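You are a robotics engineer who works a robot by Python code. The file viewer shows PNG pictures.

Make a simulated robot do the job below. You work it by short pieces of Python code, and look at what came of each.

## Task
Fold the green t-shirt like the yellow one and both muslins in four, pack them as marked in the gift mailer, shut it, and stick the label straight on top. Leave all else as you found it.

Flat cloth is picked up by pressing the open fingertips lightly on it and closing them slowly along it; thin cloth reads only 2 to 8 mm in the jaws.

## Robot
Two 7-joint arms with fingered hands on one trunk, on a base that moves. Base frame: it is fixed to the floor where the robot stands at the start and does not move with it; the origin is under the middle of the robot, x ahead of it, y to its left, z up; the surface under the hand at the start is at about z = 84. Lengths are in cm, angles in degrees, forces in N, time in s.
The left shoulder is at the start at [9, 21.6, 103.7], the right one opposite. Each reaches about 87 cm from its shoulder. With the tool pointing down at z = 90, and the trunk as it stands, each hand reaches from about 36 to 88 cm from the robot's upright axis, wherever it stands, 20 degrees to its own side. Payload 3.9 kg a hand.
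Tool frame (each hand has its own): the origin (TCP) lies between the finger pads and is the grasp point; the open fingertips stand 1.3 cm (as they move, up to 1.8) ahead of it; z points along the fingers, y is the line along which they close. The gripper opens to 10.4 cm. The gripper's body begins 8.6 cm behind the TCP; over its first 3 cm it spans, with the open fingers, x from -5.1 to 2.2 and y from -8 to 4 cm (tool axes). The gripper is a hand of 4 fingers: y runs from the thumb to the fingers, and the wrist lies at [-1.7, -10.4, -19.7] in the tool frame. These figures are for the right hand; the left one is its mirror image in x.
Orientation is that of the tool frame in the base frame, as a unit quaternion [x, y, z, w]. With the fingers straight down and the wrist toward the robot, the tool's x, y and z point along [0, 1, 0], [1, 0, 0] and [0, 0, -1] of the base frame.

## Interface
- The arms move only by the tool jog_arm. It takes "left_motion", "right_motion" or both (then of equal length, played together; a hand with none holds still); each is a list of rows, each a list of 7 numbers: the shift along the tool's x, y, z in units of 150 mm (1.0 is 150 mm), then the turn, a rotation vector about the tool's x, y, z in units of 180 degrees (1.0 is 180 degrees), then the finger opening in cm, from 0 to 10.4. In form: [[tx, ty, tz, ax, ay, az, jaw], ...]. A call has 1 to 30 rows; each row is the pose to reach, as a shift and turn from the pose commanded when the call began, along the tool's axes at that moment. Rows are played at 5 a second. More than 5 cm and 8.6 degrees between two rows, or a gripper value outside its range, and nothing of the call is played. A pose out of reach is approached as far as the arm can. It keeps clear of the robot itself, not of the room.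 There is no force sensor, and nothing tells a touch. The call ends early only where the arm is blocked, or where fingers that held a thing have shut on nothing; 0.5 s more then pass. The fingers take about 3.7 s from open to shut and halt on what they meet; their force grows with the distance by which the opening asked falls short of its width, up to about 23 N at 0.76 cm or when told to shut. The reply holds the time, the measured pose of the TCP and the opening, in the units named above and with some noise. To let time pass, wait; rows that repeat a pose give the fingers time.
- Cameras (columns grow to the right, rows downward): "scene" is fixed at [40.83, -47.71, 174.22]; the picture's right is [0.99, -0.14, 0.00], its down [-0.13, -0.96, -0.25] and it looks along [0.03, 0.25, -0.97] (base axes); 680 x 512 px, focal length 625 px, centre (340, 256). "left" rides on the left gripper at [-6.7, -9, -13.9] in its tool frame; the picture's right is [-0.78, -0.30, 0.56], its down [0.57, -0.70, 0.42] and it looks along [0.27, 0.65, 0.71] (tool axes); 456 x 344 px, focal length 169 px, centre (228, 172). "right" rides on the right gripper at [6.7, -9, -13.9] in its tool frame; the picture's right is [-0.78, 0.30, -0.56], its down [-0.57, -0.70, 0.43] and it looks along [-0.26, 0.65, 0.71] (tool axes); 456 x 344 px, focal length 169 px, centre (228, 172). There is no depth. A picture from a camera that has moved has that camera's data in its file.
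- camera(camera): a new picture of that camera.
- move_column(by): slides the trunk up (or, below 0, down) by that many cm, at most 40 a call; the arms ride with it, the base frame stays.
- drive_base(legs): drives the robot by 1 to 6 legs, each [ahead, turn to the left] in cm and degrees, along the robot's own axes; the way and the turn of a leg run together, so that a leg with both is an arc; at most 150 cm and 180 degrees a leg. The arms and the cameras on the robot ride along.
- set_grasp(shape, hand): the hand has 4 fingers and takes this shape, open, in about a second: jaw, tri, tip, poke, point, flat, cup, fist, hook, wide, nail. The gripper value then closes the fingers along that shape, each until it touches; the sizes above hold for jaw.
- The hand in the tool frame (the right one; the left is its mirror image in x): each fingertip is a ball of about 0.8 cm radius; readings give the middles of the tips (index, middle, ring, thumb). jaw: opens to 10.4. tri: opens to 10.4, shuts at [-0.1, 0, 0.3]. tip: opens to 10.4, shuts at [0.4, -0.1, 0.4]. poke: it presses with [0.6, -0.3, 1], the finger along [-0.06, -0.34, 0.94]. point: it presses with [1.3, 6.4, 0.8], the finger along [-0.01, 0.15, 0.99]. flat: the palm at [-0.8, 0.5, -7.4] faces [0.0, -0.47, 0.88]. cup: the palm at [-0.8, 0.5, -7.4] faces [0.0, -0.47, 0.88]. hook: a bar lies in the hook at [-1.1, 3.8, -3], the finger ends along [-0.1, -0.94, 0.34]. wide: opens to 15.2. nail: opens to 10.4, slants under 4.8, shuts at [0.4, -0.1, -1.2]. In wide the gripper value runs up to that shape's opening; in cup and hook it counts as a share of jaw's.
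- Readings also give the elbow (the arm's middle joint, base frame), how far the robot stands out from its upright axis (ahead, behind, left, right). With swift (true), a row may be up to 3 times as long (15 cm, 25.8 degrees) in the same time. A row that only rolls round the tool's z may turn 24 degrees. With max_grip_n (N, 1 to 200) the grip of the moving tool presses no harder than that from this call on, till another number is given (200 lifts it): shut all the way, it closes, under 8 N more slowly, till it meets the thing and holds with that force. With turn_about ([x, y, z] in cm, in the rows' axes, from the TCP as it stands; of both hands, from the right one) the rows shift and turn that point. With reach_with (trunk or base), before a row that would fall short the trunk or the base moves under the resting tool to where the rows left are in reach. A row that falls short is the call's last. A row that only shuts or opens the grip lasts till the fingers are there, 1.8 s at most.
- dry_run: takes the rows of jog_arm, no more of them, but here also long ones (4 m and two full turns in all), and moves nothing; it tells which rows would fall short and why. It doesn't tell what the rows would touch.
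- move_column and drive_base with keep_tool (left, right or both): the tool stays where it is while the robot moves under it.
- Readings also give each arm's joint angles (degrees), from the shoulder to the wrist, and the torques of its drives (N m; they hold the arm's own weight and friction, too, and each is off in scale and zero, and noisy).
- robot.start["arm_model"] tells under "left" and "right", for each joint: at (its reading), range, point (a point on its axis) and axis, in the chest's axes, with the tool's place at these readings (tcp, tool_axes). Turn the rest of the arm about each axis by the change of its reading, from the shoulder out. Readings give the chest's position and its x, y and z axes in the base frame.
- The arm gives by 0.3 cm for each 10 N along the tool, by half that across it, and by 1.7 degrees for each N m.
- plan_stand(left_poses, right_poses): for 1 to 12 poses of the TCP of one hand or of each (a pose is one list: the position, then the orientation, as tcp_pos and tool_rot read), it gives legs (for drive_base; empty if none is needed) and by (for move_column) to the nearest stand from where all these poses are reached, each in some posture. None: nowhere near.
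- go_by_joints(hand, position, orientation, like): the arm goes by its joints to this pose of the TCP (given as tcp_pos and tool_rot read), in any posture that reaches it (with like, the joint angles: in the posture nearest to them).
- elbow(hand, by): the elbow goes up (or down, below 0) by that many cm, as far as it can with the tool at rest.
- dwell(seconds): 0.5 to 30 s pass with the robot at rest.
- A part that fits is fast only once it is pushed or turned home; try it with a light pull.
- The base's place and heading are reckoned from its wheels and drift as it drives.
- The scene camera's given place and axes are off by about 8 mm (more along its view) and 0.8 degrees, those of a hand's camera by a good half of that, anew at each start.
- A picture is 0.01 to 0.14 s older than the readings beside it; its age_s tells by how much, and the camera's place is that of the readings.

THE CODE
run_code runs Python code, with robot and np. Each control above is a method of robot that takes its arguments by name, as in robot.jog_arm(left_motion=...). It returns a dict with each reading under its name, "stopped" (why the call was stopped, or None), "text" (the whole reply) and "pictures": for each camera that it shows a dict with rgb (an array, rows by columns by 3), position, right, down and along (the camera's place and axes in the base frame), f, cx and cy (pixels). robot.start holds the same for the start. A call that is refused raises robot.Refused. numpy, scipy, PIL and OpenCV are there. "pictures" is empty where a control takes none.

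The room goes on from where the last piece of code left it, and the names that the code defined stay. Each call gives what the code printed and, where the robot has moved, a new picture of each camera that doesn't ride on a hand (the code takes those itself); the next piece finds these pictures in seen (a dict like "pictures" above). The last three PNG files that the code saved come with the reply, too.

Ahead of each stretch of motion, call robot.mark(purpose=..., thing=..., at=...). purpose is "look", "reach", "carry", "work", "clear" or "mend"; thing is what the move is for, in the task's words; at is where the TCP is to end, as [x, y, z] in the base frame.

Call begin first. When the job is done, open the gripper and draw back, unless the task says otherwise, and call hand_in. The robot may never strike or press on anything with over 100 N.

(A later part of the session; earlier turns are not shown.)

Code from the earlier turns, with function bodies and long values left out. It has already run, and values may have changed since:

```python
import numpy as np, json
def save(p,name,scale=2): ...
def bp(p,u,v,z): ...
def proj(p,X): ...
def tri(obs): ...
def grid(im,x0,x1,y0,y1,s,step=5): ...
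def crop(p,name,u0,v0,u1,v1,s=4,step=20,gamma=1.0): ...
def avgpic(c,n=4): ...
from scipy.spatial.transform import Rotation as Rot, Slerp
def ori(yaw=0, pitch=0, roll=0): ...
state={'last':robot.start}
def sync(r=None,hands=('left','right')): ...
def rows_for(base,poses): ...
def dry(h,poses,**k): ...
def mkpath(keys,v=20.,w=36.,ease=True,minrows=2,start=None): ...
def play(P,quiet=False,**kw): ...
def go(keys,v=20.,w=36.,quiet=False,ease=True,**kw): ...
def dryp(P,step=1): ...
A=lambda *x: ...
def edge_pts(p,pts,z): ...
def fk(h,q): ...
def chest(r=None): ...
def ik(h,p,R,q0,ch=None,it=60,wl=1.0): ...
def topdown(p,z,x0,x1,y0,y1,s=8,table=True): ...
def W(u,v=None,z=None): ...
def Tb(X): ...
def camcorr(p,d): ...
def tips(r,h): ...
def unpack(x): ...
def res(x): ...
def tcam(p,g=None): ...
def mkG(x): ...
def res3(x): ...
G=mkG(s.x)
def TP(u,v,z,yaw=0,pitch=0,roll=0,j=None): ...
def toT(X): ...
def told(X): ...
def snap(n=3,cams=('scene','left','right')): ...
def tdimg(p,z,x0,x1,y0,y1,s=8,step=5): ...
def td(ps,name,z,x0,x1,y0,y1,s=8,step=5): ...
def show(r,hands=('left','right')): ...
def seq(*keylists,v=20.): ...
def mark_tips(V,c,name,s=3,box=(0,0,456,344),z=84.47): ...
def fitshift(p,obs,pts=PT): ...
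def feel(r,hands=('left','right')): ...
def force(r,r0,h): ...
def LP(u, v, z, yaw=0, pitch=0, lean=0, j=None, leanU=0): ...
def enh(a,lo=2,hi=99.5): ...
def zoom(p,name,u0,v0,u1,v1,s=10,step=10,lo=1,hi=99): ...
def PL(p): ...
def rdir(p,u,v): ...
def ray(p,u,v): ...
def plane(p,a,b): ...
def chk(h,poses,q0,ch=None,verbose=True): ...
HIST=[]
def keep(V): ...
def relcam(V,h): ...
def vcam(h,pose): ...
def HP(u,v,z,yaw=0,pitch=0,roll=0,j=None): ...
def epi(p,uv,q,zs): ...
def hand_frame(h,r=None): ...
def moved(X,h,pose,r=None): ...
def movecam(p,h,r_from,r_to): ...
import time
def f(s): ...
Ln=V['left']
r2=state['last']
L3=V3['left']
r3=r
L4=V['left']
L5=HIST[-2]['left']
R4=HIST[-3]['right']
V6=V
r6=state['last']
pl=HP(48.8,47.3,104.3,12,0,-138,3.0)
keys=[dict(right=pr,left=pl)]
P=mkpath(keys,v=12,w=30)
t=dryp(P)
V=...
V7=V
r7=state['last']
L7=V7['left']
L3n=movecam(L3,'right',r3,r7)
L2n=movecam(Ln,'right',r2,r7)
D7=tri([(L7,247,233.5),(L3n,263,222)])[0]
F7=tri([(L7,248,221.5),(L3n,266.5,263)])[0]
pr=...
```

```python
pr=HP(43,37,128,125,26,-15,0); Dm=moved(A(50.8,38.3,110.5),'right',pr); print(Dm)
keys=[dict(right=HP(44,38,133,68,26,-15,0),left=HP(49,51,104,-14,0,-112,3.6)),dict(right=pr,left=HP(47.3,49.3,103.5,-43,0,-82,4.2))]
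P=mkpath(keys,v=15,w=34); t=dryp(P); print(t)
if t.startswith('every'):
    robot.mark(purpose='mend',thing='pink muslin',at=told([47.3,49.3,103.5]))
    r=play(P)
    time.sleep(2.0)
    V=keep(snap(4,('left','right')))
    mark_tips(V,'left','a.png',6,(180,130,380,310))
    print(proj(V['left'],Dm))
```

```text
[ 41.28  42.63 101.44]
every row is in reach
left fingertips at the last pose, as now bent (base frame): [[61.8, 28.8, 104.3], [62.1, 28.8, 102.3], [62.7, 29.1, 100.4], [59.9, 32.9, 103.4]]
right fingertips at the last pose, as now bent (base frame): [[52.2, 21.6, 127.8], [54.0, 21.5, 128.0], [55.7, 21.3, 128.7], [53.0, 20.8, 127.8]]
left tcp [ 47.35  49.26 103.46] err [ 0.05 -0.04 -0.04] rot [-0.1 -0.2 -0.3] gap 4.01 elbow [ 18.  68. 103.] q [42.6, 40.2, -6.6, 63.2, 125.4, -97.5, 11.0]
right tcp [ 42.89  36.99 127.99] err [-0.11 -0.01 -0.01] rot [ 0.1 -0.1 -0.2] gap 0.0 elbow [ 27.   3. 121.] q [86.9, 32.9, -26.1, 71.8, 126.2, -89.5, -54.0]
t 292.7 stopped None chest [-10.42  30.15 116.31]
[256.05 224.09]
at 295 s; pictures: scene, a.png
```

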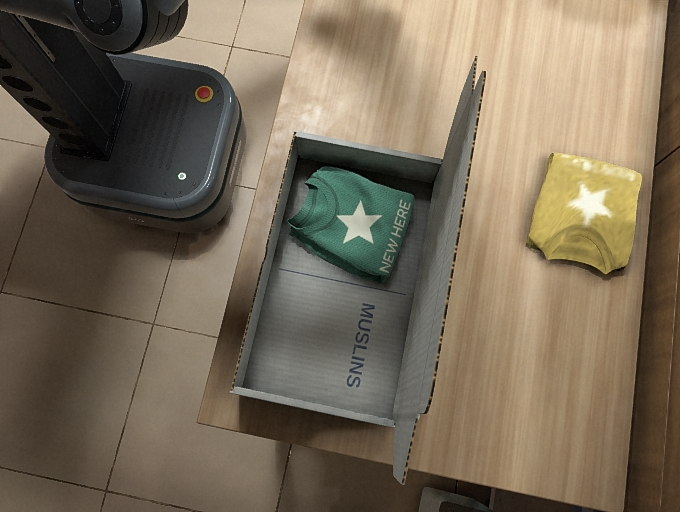

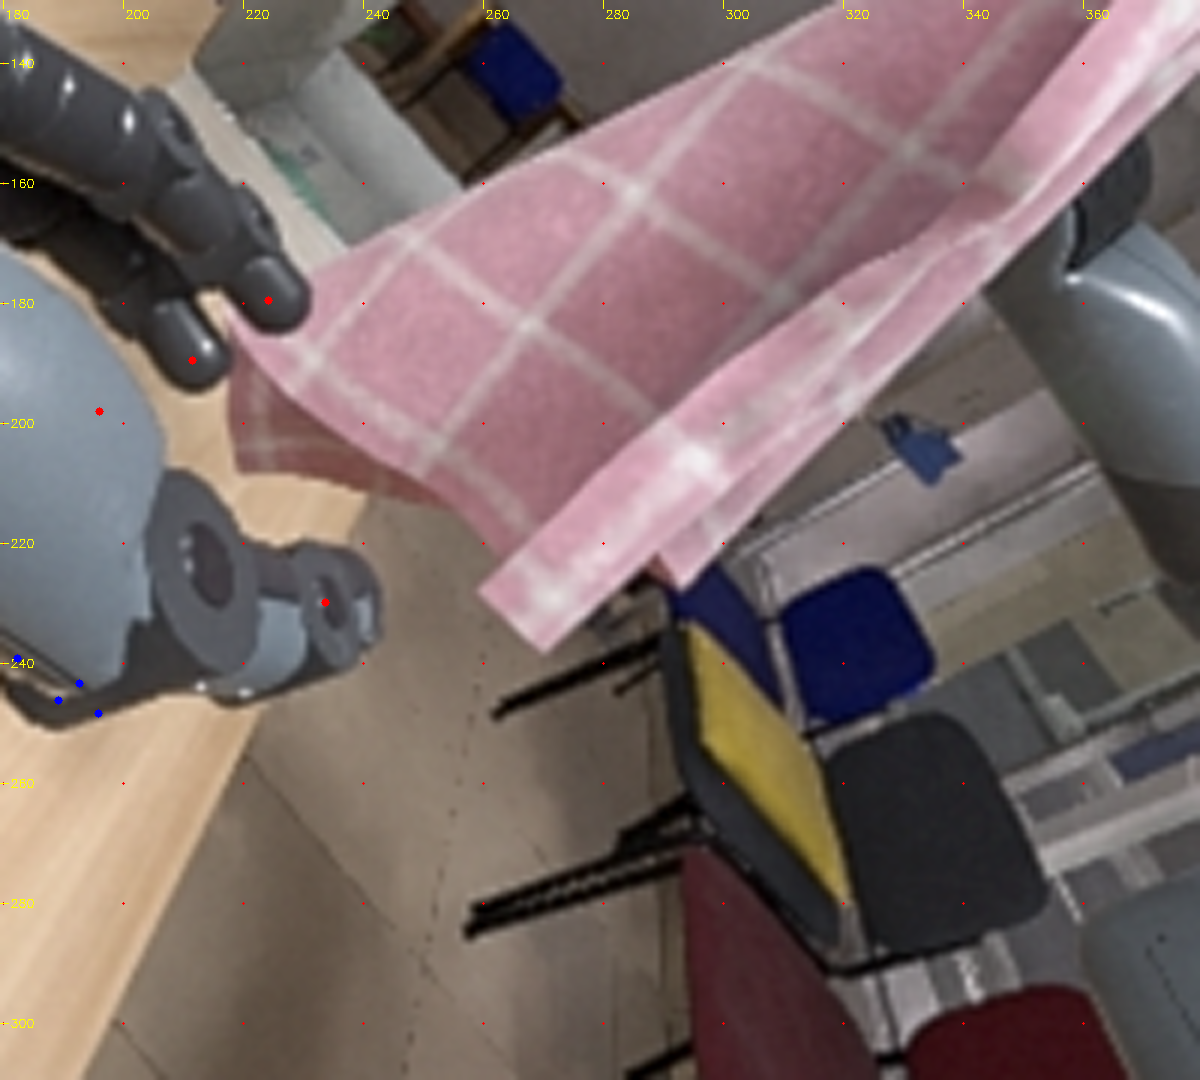

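```python
V8=keep(snap(4,('left',))); r8=state['last']; L8=V8['left']
crop(L8,'a.png',240,170,330,250,11,step=10)
L7n=movecam(L7,'right',r7,r8); L3n=movecam(L3,'right',r3,r8)
print('corner',tri([(L8,259.3,228),(L7n,247,233.5)]),tri([(L8,259.3,228),(L3n,263,222)]))
print('fold',tri([(L8,270,238.3),(L7n,248,221.5)]))
print('x2',tri([(L8,267,217),(L7n,261,235.5)]))
print('x3',tri([(L8,251.5,204.5),(L7n,261,270)]))
for s in np.arange(22,30):
    a_=ray(L8,271.3,229)[0]+ray(L8,271.3,229)[1]*s; print(s,a_.round(1))
print(L8['position'],L7n['position'])
```

```text
corner (array([39.16, 39.16, 99.51]), [array([-0.8,  0.6]), array([ 1.4, -0.1])]) (array([ 40.45,  42.58, 101.62]), [array([ 1.6, -0.3]), array([-1.8, -0.4])])
fold (array([34.32, 33.88, 97.  ]), [array([-2. ,  0.3]), array([ 3.8, -2.3])])
x2 (array([ 40.49,  40.19, 102.28]), [array([-1.4,  0.1]), array([ 1.2, -1. ])])
x3 (array([ 42.5 ,  36.45, 100.1 ]), [array([-1. ,  0.5]), array([ 1.7, -0.5])])
22 [ 41.   46.  104.2]
23 [ 40.6  45.1 103.8]
24 [ 40.2  44.3 103.5]
25 [ 39.9  43.4 103.1]
26 [ 39.5  42.6 102.7]
27 [ 39.1  41.7 102.3]
28 [ 38.7  40.9 102. ]
29 [ 38.3  40.  101.6]
[ 49.27  64.67 112.31] [27.32 21.36 89.98]
at 295 s; pictures: a.png
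```

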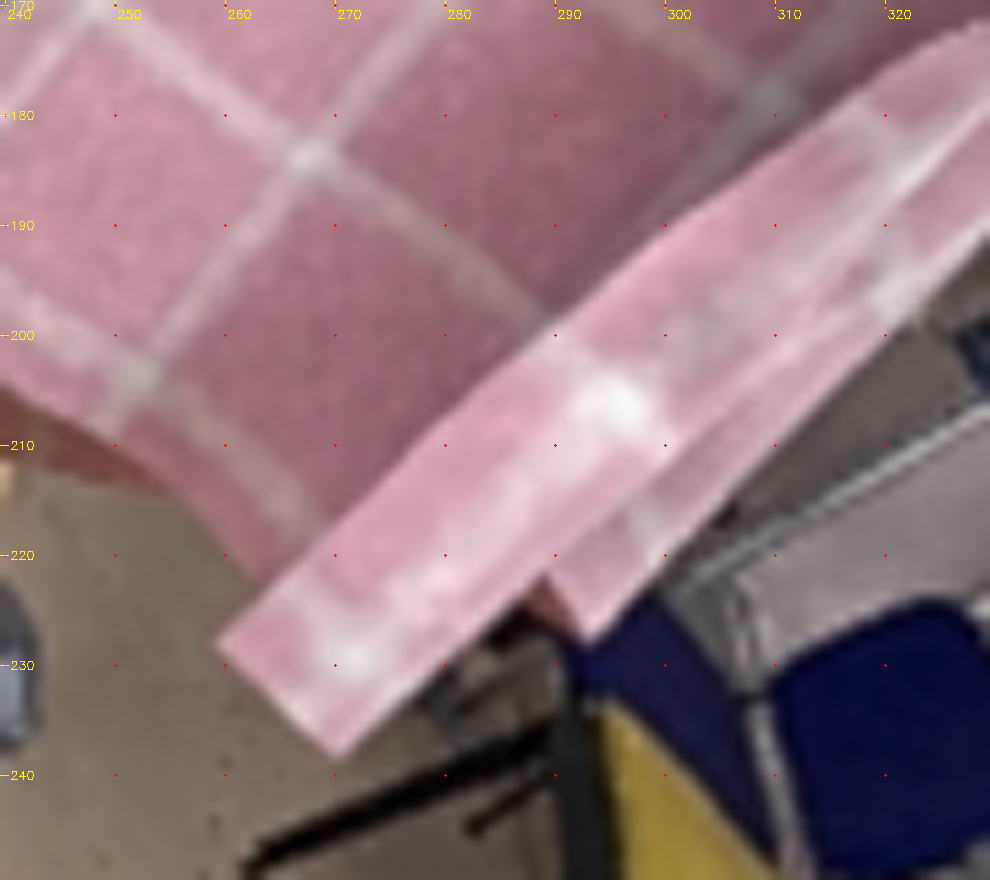

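```python
keys=[dict(left=HP(42.0,45.2,103.3,-48,0,-82,2.6))]
P=mkpath(keys,v=9); t=dryp(P); print(t)
if t.startswith('every'):
    robot.mark(purpose='mend',thing='pink muslin',at=told([39,42.2,103]))
    r=play(P)
    V9=keep(snap(5,('left',))); L9=V9['left']
    mark_tips(V9,'left','a.png',9,(200,150,320,250))
    print(proj(L9,(40.45,42.58,101.62)),proj(L9,(39.3,42.2,102.5)))
```

```text
every row is in reach
left fingertips at the last pose, as now bent (base frame): [[55.5, 26.0, 104.1], [55.8, 26.2, 102.1], [56.3, 26.4, 100.1], [53.5, 31.4, 103.2]]
left tcp [ 42.01  45.15 103.3 ] err [ 0.01 -0.05  0.  ] rot [-0.  -0.3 -0.1] gap 2.52 elbow [ 15.  69. 100.] q [34.0, 41.1, -7.9, 80.6, 129.0, -92.9, 15.2]
t 296.2 stopped None chest [-10.41  30.17 116.23]
[228.04 210.45] [240.1  211.68]
at 297 s; pictures: scene, a.png
```

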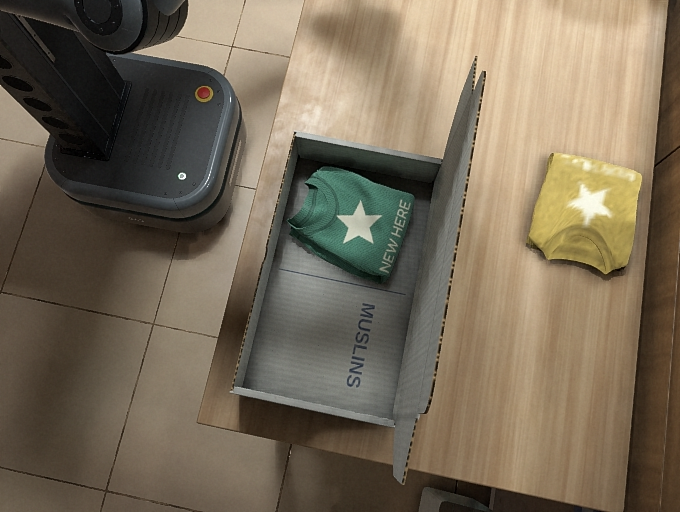

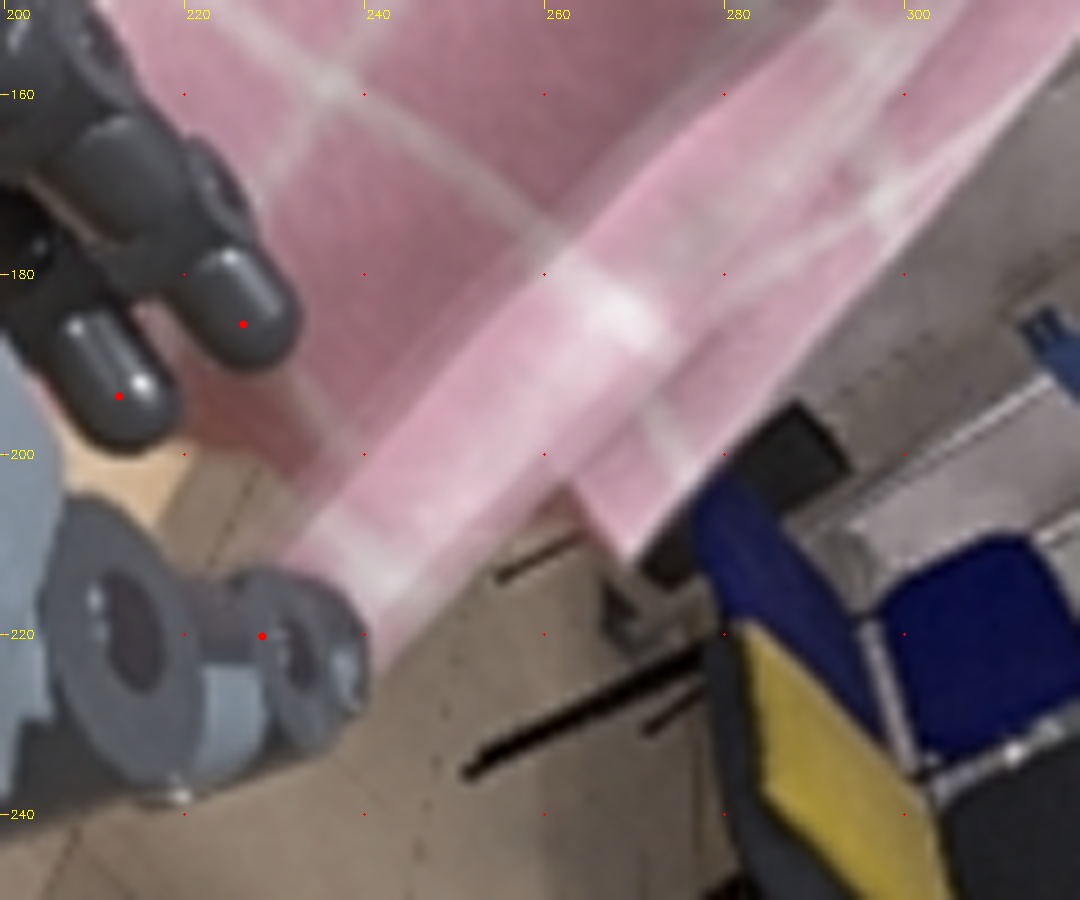

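```python
V9=keep(snap(5,('left',))); L9=V9['left']
mark_tips(V9,'left','a.png',9,(200,150,320,250))
print('x1',tri([(L8,271.3,229),(L9,241.5,212.5)]))
print('x6',tri([(L8,295.5,206.3),(L9,268.5,184.5)]))
print('edge6',tri([(L8,289,200),(L9,261,178)]))
print('Bfold',tri([(L8,293,228),(L9,269.5,212.5)]))
print('main',tri([(L8,268,183.5),(L9,236,158.5)]))
print([toT(x).round(1) for x in tips(state['last'],'left')])
```

```text
x1 (array([ 38.76,  41.06, 102.01]), [array([-0. ,  0.3]), array([ 0.1, -0.4])])
x6 (array([ 39.05,  39.45, 106.76]), [array([-0. ,  0.1]), array([ 0.1, -0.1])])
edge6 (array([ 40.27,  39.14, 106.56]), [array([-0.1,  0.2]), array([ 0.1, -0.3])])
Bfold (array([ 34.06,  35.12, 102.7 ]), [array([-0.1,  1. ]), array([ 0.1, -1.1])])
main (array([ 44.37,  39.88, 106.05]), [array([ 0.1, -0.1]), array([-0.1,  0.1])])
[array([ 42.9,  43.3, 104.1]), array([ 43.3,  43.4, 102.2]), array([ 43.7,  43.8, 100.2]), array([ 40.6,  46.4, 103.2])]
at 297 s; pictures: a.png
```

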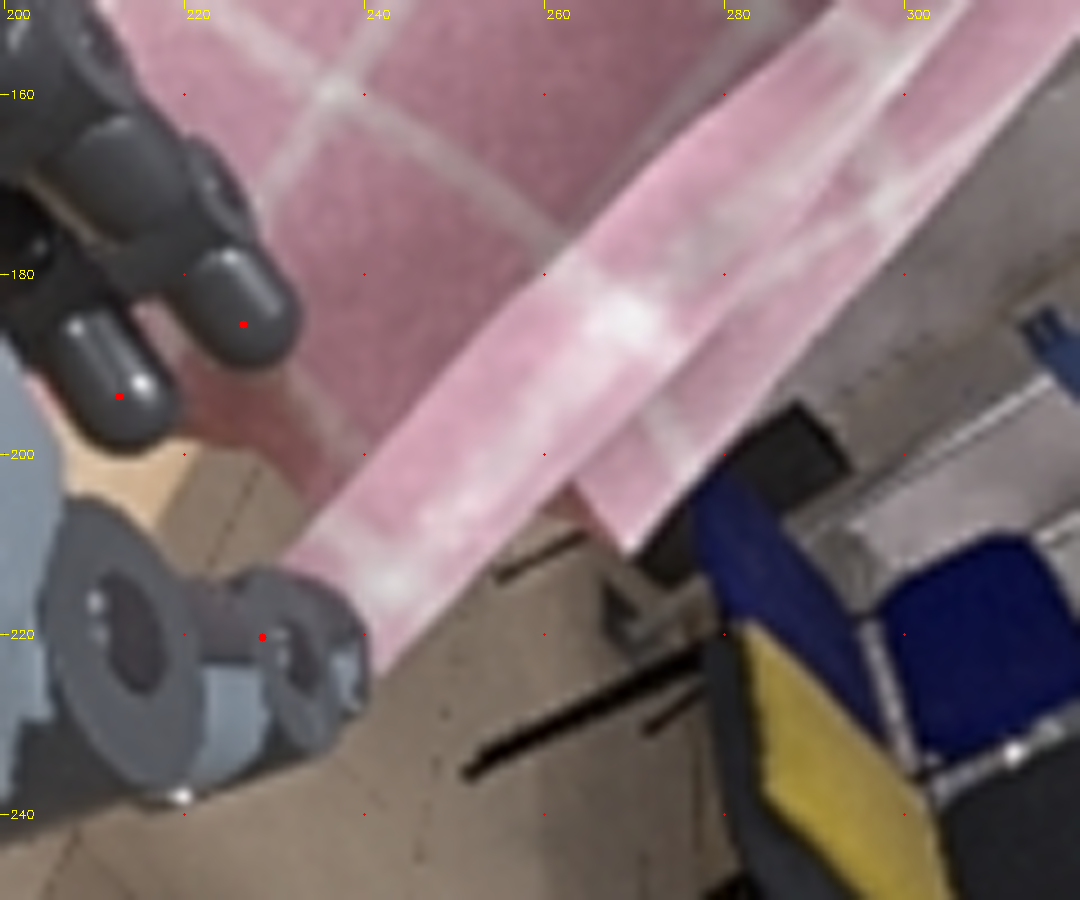

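```python
keys=[dict(left=HP(38.4,41.5,102.7,-50,0,-82,2.5))]
r=go(keys,v=6)
V=keep(snap(3,('left',)))
mark_tips(V,'left','a.png',9,(180,140,300,250))
print(proj(V['left'],(39,41.3,102.2)),proj(V['left'],(39.05,39.45,106.76)))
```

```text
left tcp [ 38.43  41.49 102.68] err [ 0.03 -0.01 -0.02] rot [-0.2  0.2 -0. ] gap 2.57 elbow [13. 70. 99.] q [28.7, 40.5, -9.1, 91.5, 128.4, -88.2, 17.4]
t 298.9 stopped None chest [-10.41  30.17 116.23]
[217.23 201.63] [250.13 168.71]
at 300 s; pictures: scene, a.png
```

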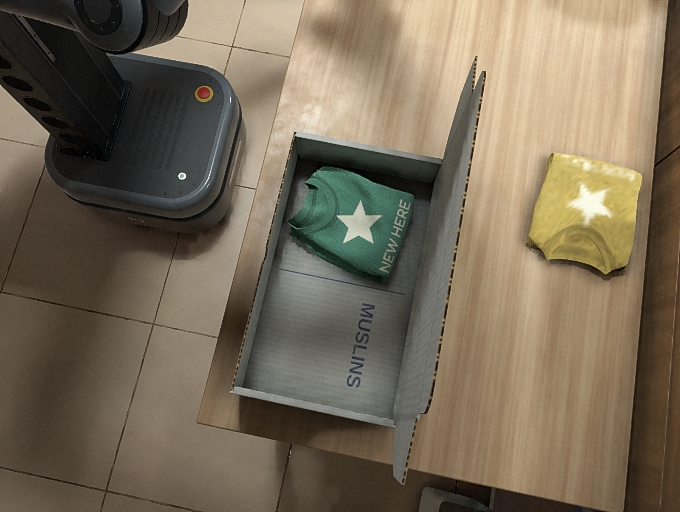

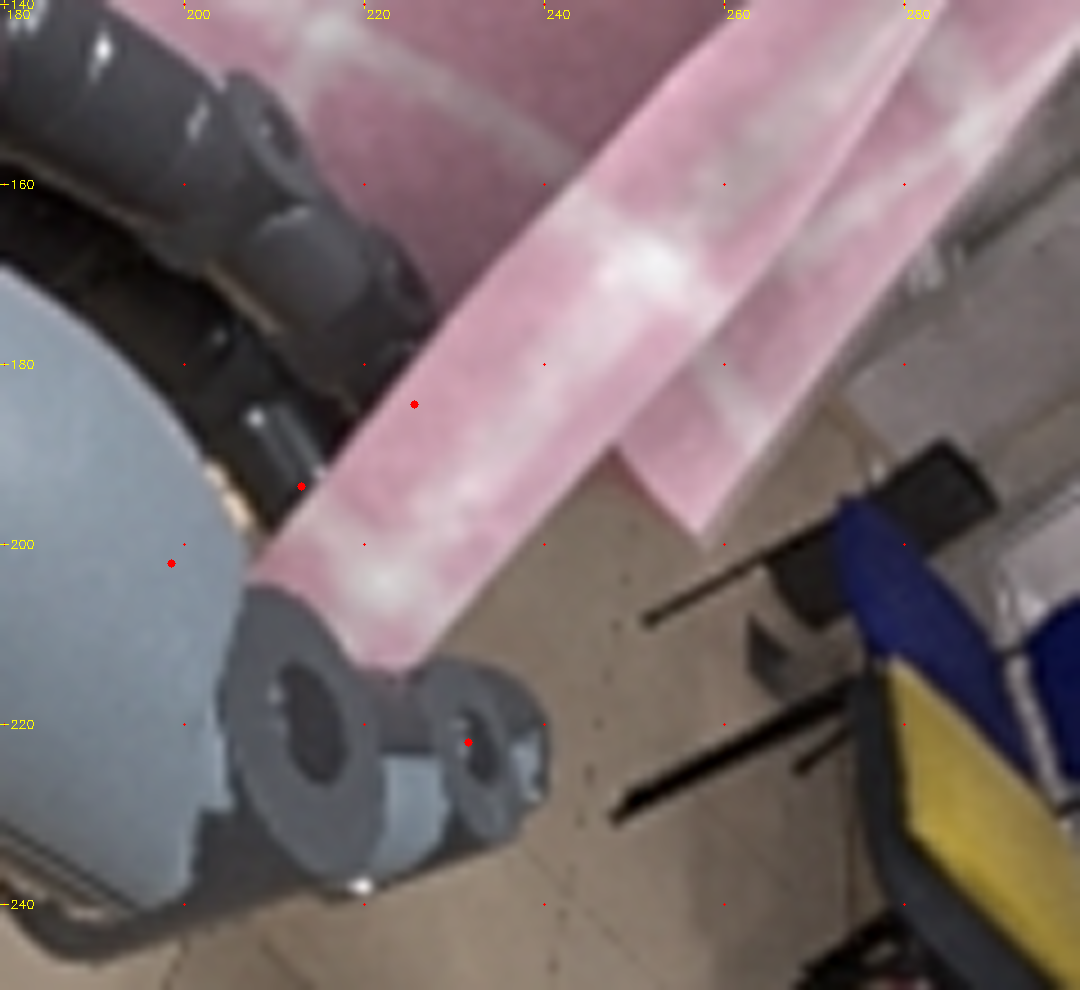

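```python
r=go([dict(left=HP(38.8,41.2,102.7,-50,0,-82,0),t=1.1),dict(left=HP(38.8,41.2,102.7,-50,0,-82,0),t=0.3)],ease=False,quiet=True); feel(r,('left',))
V=keep(snap(1,('left',))); mark_tips(V,'left','c.png',6,(180,140,300,250))
keys=[dict(left=HP(42,46,107,-44,0,-70,0),right=HP(44.5,35.5,128,112,26,-13,0),v=12),
      dict(left=HP(50,51,115,-32,0,-40,0),right=HP(49,31,124,80,25,-6,0)),
      dict(left=HP(59,51.7,117.5,-22,0,-12,0),right=HP(52.6,27.9,117.5,50,25,0,0))]
P=mkpath(keys,v=16,w=32); t=dryp(P); print(t); print([round(float(np.linalg.norm(a_[0]-b_[0])),1) for a_,b_ in zip(P['left'],P['right'])])
```

```text
left z 102.68 err -0.02 rot [-0.1  0.1 -0. ] gap 0.02 [[-0.69, 0.64, 0.48], [1.09, 0.47, 0.33], [2.98, 0.09, -0.05], [0.15, -0.56, 0.1]] [13.47, 4.96, 4.71, 6.99, 0.91, 0.44, -0.04]
every row is in reach
left fingertips at the last pose, as now bent (base frame): [[73.0, 28.5, 117.2], [74.1, 29.9, 117.0], [75.1, 31.4, 116.9], [72.7, 29.8, 117.4]]
right fingertips at the last pose, as now bent (base frame): [[59.2, 10.0, 117.3], [60.3, 8.5, 117.3], [60.5, 6.6, 117.6], [59.0, 8.9, 117.3]]
[25.7, 25.0, 24.2, 23.6, 22.9, 22.1, 21.6, 21.5, 21.8, 22.3, 22.8, 23.4, 24.0, 24.5, 24.6]
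at 306 s; pictures: scene, c.png
```

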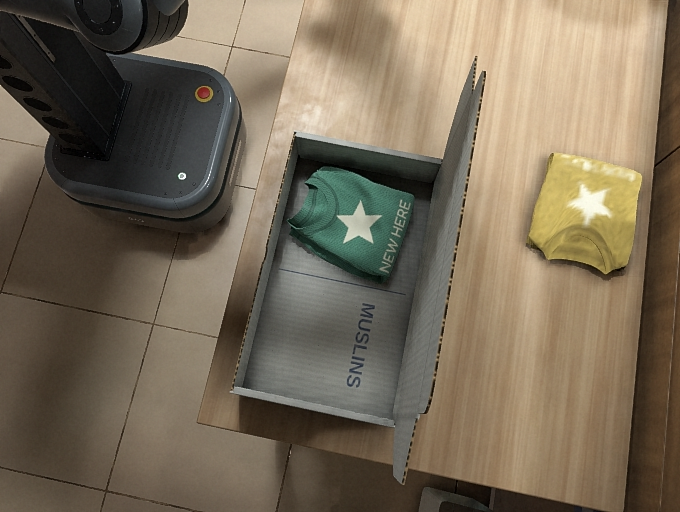

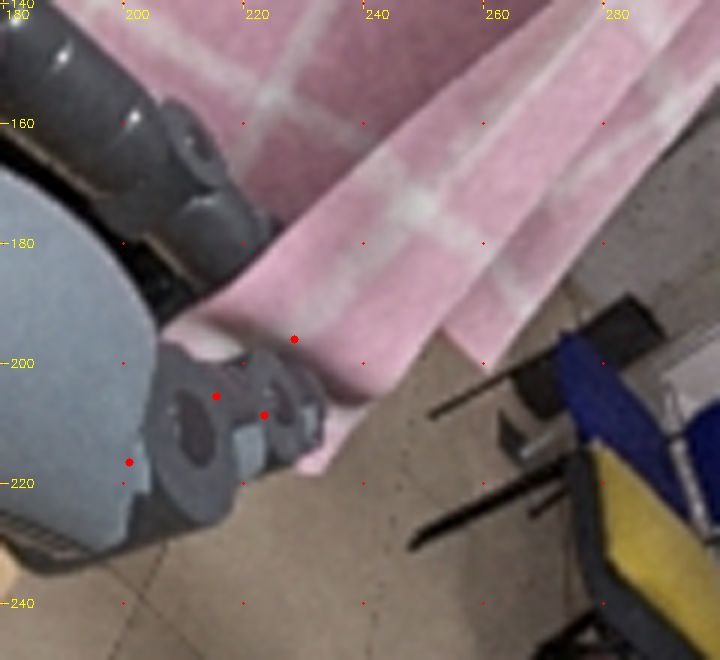

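```python
robot.mark(purpose='work',thing='pink muslin',at=told([59,51.7,117.5]))
r=play(P)
time.sleep(1.5)
V=keep(snap(3))
mark_tips(V,'left','a.png',3)
mark_tips(V,'right','b.png',3)
```

```text
left tcp [ 59.03  51.64 117.47] err [ 0.03 -0.06 -0.03] rot [0.  0.  0.2] gap 0.0 elbow [ 22.  68. 118.] q [73.0, 52.3, -29.0, 76.3, 79.4, -86.5, 14.9]
right tcp [ 52.46  27.91 117.55] err [-0.14  0.01  0.05] rot [-0.1  0.1 -0.1] gap 0.0 elbow [ 20. -11. 118.] q [70.9, 62.0, -44.9, 110.2, 80.4, -48.3, 17.0]
t 309.8 stopped None chest [-10.41  30.17 116.25]
at 312 s; pictures: scene, a.png, b.png
```

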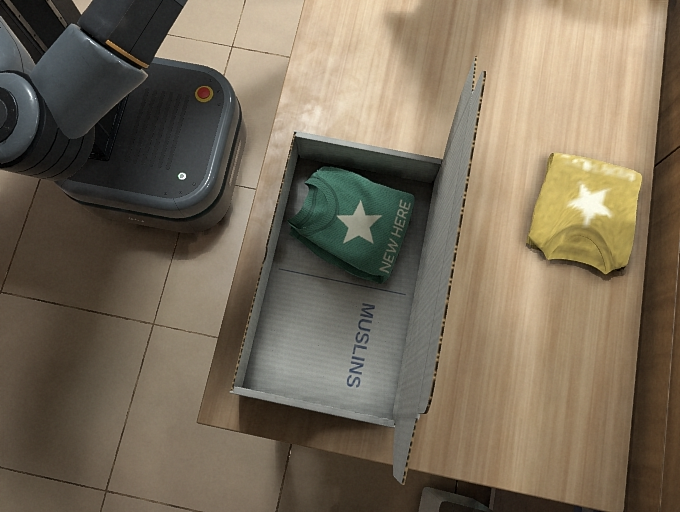

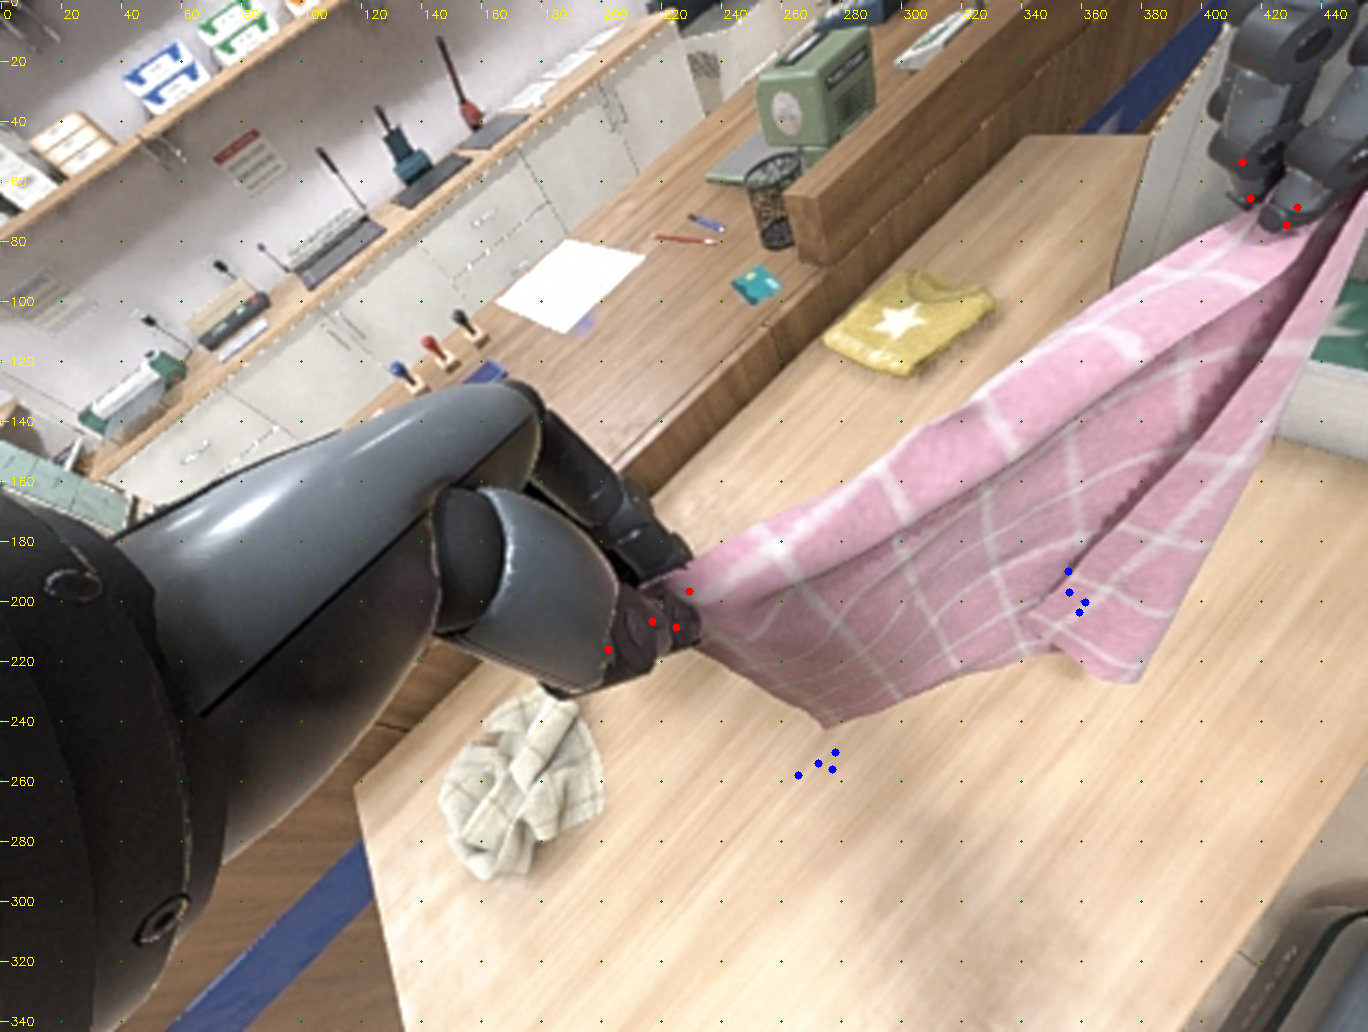

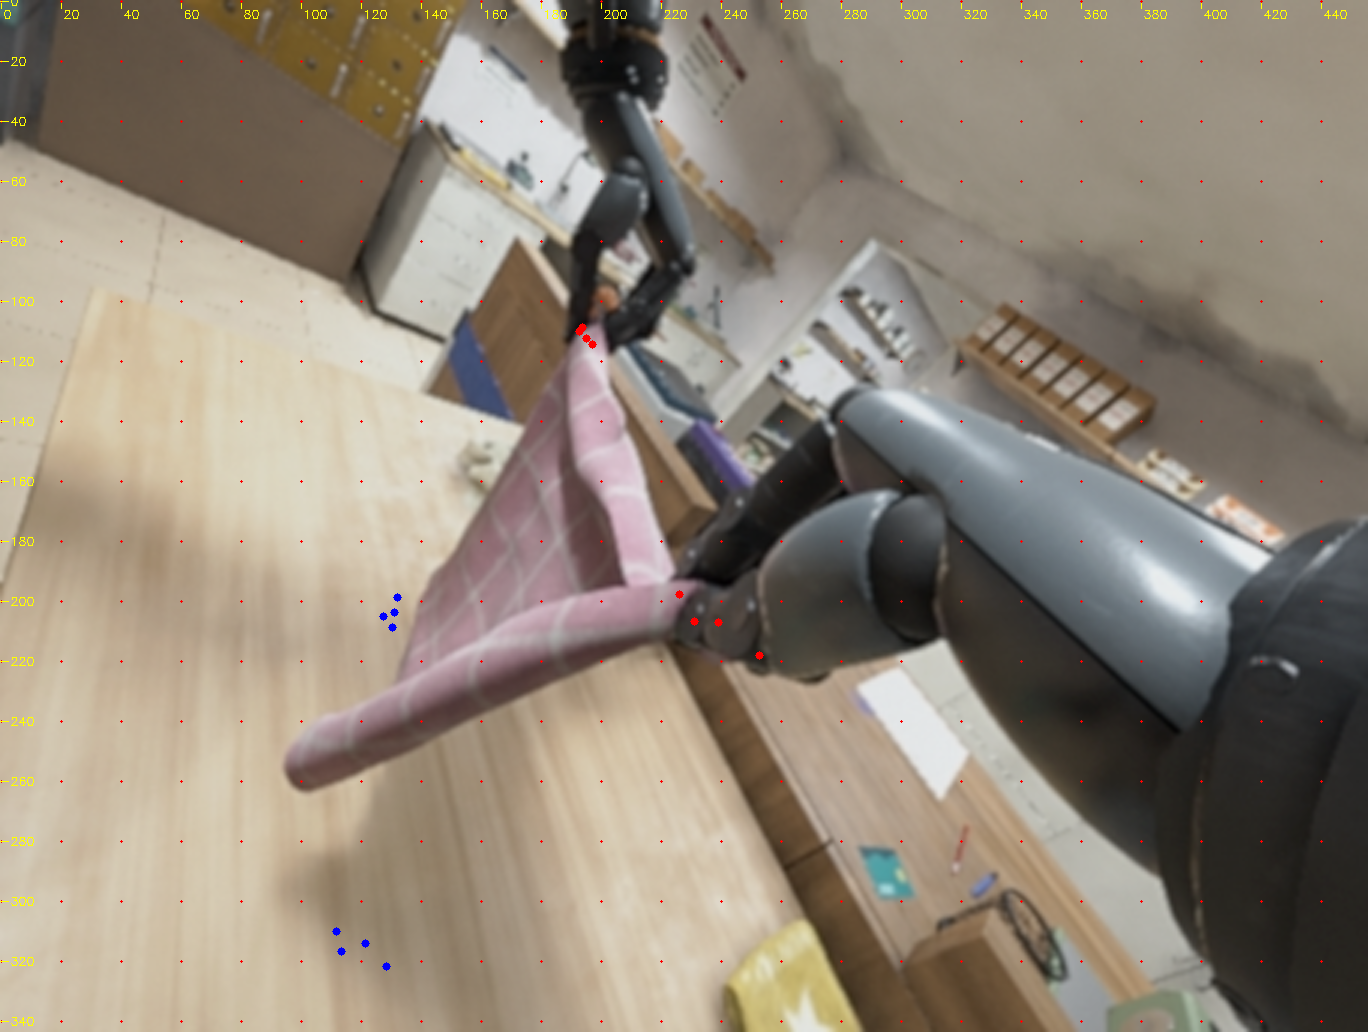

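```python
r=state['last']
def armpts(h,q):
    c,Rc=chest(); pp,RR,pts,ax=fk(h,q); return [toT(x).round(0).tolist() for x in (pts@Rc.T+c)[3:]]
for pose in [HP(49,31,117,105,35,-20),HP(49,31,117,120,35,-40),HP(47,31,117,130,30,-60),HP(47,31,117,100,55,-30)]:
    q=chk('right',[HP(51,29,117,80,30,-10),pose],r['right_joint angles']); print(armpts('right',q))
    Rt_=G['R']*pose[1]; print(' top',Rt_.apply([.5,0,.87]).round(2),'side',Rt_.apply([.87,0,-.5]).round(2),'n',Rt_.apply([0,1,0]).round(2))
```

```text
right [ 51.  29. 117.] e 0.00 [ 65.  56. -35. 102. 107. -52. -27.] elbow [ 21. -10. 115.]
right [ 49.  31. 117.] e 0.00 [ 61.  45. -24.  94. 119. -65. -54.] elbow [ 23.  -7. 111.]
[[23.0, -7.0, 111.0], [31.0, -2.0, 117.0], [49.0, 11.0, 127.0], [49.0, 16.0, 125.0]]
 top [-0.31  0.5  -0.81] side [-0.93 -0.35  0.14] n [-0.21  0.79  0.57]
right [ 51.  29. 117.] e 0.00 [ 65.  56. -35. 102. 107. -52. -27.] elbow [ 21. -10. 115.]
right [ 49.  31. 117.] e 0.00 [ 54.  43. -19.  97. 119. -62. -71.] elbow [ 22.  -7. 108.]
[[22.0, -7.0, 108.0], [30.0, -2.0, 114.0], [48.0, 10.0, 124.0], [48.0, 15.0, 123.0]]
 top [-0.13  0.58 -0.81] side [-0.91 -0.41 -0.14] n [-0.41  0.71  0.57]
right [ 51.  29. 117.] e 0.00 [ 65.  56. -35. 102. 107. -52. -27.] elbow [ 21. -10. 115.]
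right [ 47.  31. 117.] e 0.00 [ 45.  44. -15. 109. 118. -55. -85.] elbow [ 19.  -8. 105.]
[[19.0, -8.0, 105.0], [27.0, -3.0, 111.0], [44.0, 9.0, 122.0], [44.0, 15.0, 121.0]]
 top [ 0.11  0.66 -0.75] side [-0.83 -0.37 -0.44] n [-0.56  0.66  0.5 ]
right [ 51.  29. 117.] e 0.00 [ 65.  56. -35. 102. 107. -52. -27.] elbow [ 21. -10. 115.]
right [ 47.  31. 117.] e 0.00 [ 40.  47. -17. 113. 116. -38. -54.] elbow [ 17. -10. 104.]
[[17.0, -10.0, 104.0], [25.0, -5.0, 109.0], [42.0, 9.0, 119.0], [44.0, 15.0, 119.0]]
 top [-0.14  0.81 -0.58] side [-0.99 -0.17 -0.  ] n [-0.1   0.56  0.82]
at 312 s; pictures: none, as the robot has not moved
```

```python
def RP(pos,phi,tilt,nomyaw=-15,j=0):
    # right hand attitude from the cloth's corner frame: top edge along lateral (tilted down by tilt), normal n turned by phi from 'up' toward the robot
    Rn=Rot.from_euler('z',nomyaw,degrees=True)*Rot.from_euler('x',-tilt,degrees=True)*Rot.from_euler('y',-phi,degrees=True)
    t=Rn.apply([0,1,0]); n=Rn.apply([0,0,1]); s=Rn.apply([-1,0,0])
    z=0.866*t-0.5*s; x=0.5*t+0.866*s
    return (G['R'].inv().apply(A(*pos)-G['t']),G['R'].inv()*Rot.from_matrix(np.array([x,n,z]).T),j)
for phi,tilt in [(30,40),(45,30),(45,45),(60,40),(70,45),(0,55)]:
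    pose=RP((49,32,118),phi,tilt)
    mid=mkpath([dict(right=pose)])['right']
    q=chk('right',mid,r['right_joint angles'],verbose=False); q=chk('right',[pose],q); print(phi,tilt,len(mid),armpts('right',q),vcam('right',pose)['position'].round(0))
```

```text
right [ 49.  32. 118.] e 0.00 [ 44.  51. -23. 116. 111. -28. -71.] elbow [ 17. -11. 106.]
30 40 11 [[17.0, -11.0, 106.0], [25.0, -4.0, 111.0], [41.0, 11.0, 119.0], [43.0, 16.0, 120.0]] [ 38.  18. 112.]
right [ 49.  32. 118.] e 0.02 [  37.   31.   -9.  107.  120.  -49. -102.] elbow [17. -4. 99.]
45 30 13 [[17.0, -4.0, 99.0], [26.0, -0.0, 104.0], [45.0, 10.0, 115.0], [45.0, 16.0, 117.0]] [ 42.  18. 108.]
right [ 49.  32. 118.] e 0.01 [ 46.  43. -17. 107. 117. -49. -89.] elbow [ 19.  -8. 105.]
45 45 12 [[19.0, -8.0, 105.0], [28.0, -3.0, 111.0], [45.0, 10.0, 121.0], [45.0, 16.0, 121.0]] [ 42.  16. 113.]
right [ 49.  32. 118.] e 0.01 [  47.   33.  -10.   98.  122.  -65. -108.] elbow [ 21.  -4. 103.]
60 40 15 [[21.0, -4.0, 103.0], [30.0, -1.0, 109.0], [48.0, 10.0, 120.0], [48.0, 15.0, 120.0]] [ 46.  15. 111.]
right [ 49.  32. 118.] e 0.01 [  53.   33.  -11.   91.  123.  -76. -114.] elbow [ 23.  -3. 105.]
70 45 16 [[23.0, -3.0, 105.0], [32.0, 0.0, 111.0], [50.0, 10.0, 123.0], [49.0, 16.0, 122.0]] [ 49.  14. 113.]
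right [ 49.  32. 118.] e 0.01 [ 62.  63. -46. 124.  52. -33.  15.] elbow [ 19. -12. 115.]
0 55 6 [[19.0, -12.0, 115.0], [25.0, -3.0, 118.0], [36.0, 16.0, 127.0], [39.0, 20.0, 125.0]] [ 33.  23. 120.]
at 312 s; pictures: none, as the robot has not moved
```

```python
keys=[dict(right=RP((49,32,118),55,35),left=HP(55.6,56.7,118,-18,0,-10,0))]
P=mkpath(keys,v=12,w=34); t=dryp(P); print(t)
if t.startswith('every'):
    robot.mark(purpose='work',thing='pink muslin',at=told([49,32,118]))
    r=play(P)
    time.sleep(1.5)
    V=keep(snap(3))
    mark_tips(V,'left','a.png',3)
    mark_tips(V,'right','b.png',3)
```

```text
every row is in reach
left fingertips at the last pose, as now bent (base frame): [[71.5, 34.3, 117.7], [72.4, 35.8, 117.5], [73.4, 37.4, 117.5], [71.2, 35.6, 117.8]]
right fingertips at the last pose, as now bent (base frame): [[56.8, 15.0, 117.6], [57.6, 14.5, 119.2], [58.1, 13.3, 120.6], [57.3, 14.2, 118.0]]
left tcp [ 55.6   56.64 117.96] err [-0.   -0.06 -0.04] rot [0.  0.1 0. ] gap 0.0 elbow [ 19.  72. 117.] q [66.3, 60.8, -24.3, 86.3, 80.4, -88.4, 18.4]
right tcp [ 48.86  31.94 118.06] err [-0.14 -0.06  0.06] rot [ 0.1 -0.2 -0. ] gap 0.0 elbow [ 19.  -5. 102.] q [43.1, 35.3, -11.4, 101.0, 125.8, -56.8, -109.3]
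t 315.0 stopped None chest [-10.44  30.14 116.14]
at 317 s; pictures: scene, a.png, b.png
```

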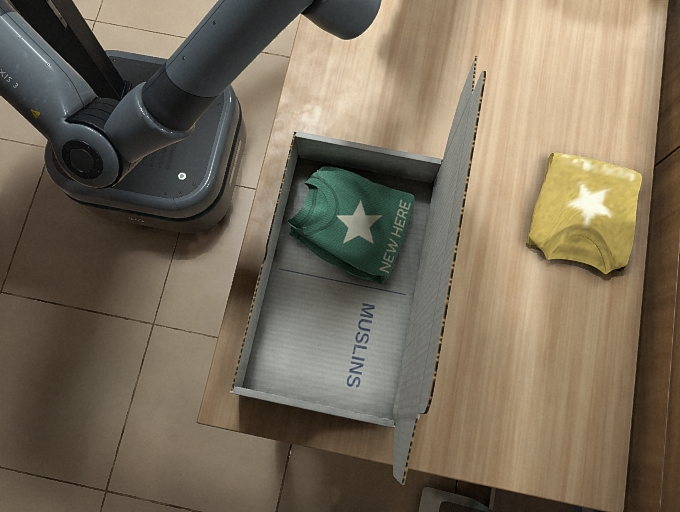

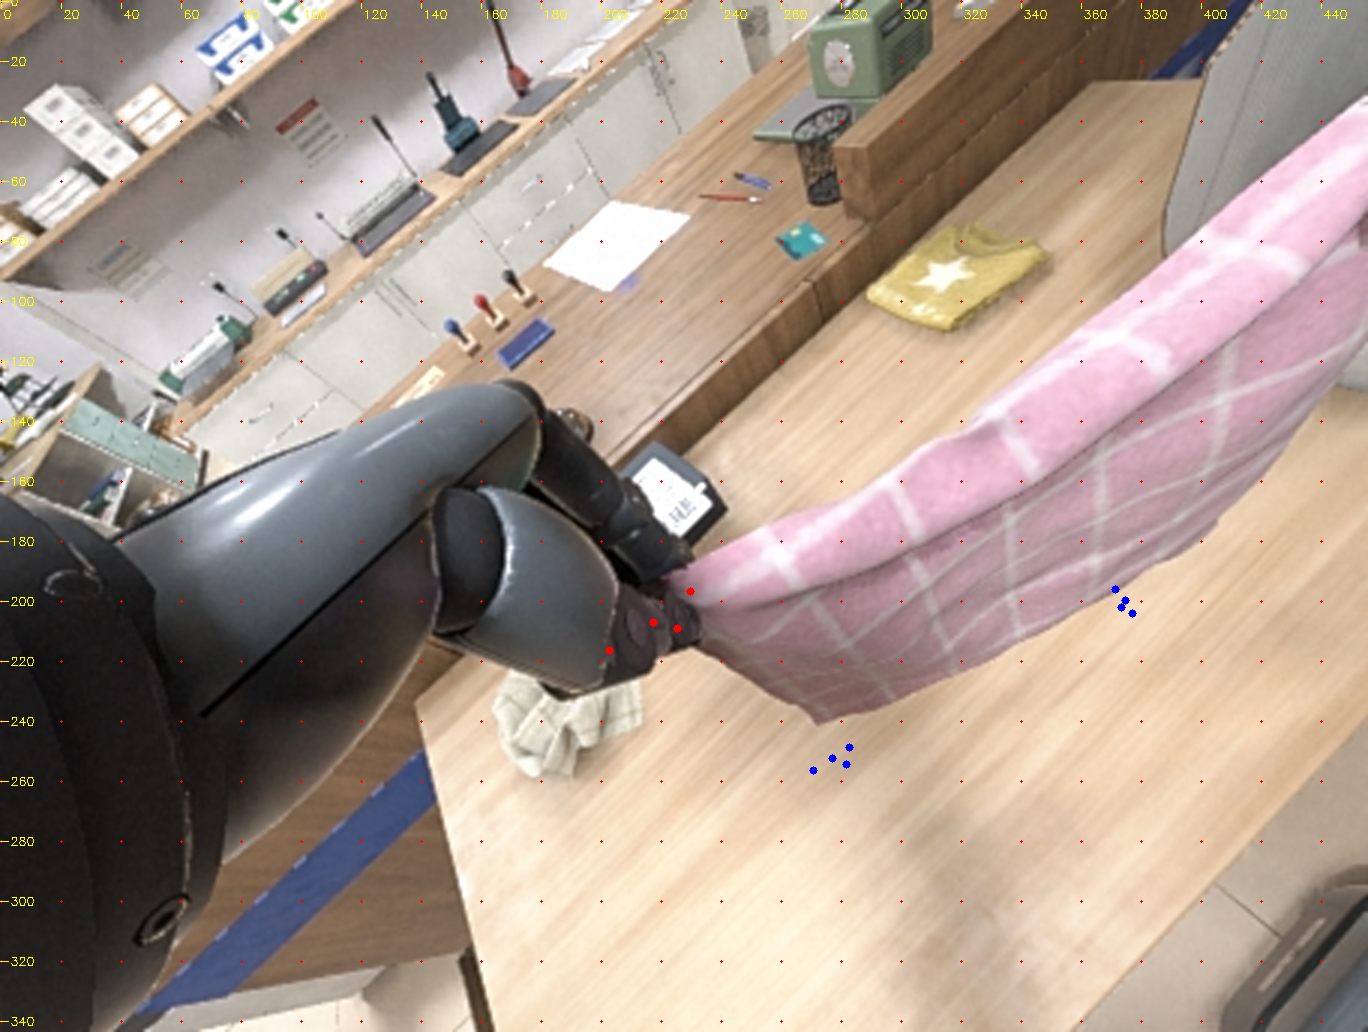

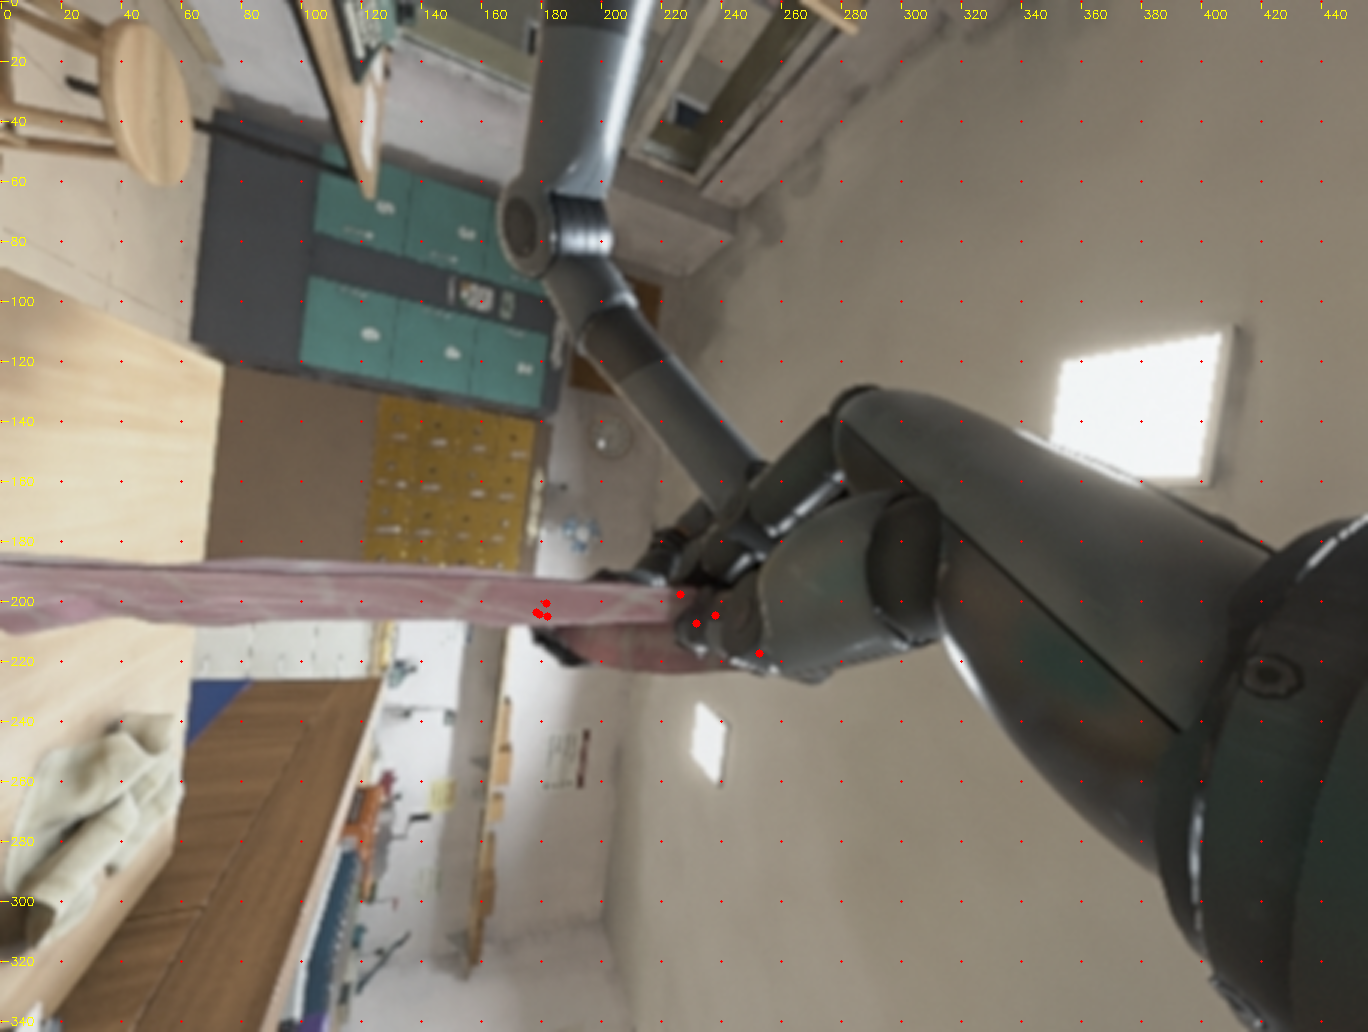

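```python
L_,R_=V['left'],V['right']
crop(L_,'a.png',215,20,456,260,5,step=20)
f_=A(np.cos(np.radians(15)),-np.sin(np.radians(15)),0); l_=A(np.sin(np.radians(15)),np.cos(np.radians(15)),0)
def FL(X): return A(np.dot(X,f_),np.dot(X,l_),X[2])
print(FL(hand_frame('left')[0]),FL(hand_frame('right')[0]))
def onplane(p,u,v,n,d):
    o,dd=ray(p,u,v); return o+dd*(d-o@n)/(dd@n)
for nm,uv in dict(A=(272.5,240.5),B=(405,176)).items():
    o,d=ray(L_,*uv)
    print(nm,[(FL(o+d*(z-o[2])/d[2]).round(1).tolist(),proj(R_,o+d*(z-o[2])/d[2]).round(0).tolist()) for z in (92,91,90,89,88)])
```

```text
[ 39.05  69.1  117.96] [ 38.93  43.5  118.06]
A [([40.6, 69.0, 92.0], [30.0, 209.0]), ([40.8, 69.1, 91.0], [21.0, 210.0]), ([41.1, 69.2, 90.0], [13.0, 212.0]), ([41.3, 69.3, 89.0], [4.0, 214.0]), ([41.6, 69.4, 88.0], [-5.0, 215.0])]
B [([39.1, 39.4, 92.0], [-952.0, 187.0]), ([39.4, 38.7, 91.0], [-1613.0, 196.0]), ([39.6, 38.1, 90.0], [-3675.0, 226.0]), ([39.8, 37.5, 89.0], [65966.0, -793.0]), ([40.1, 36.8, 88.0], [3902.0, 116.0])]
at 317 s; pictures: a.png
```

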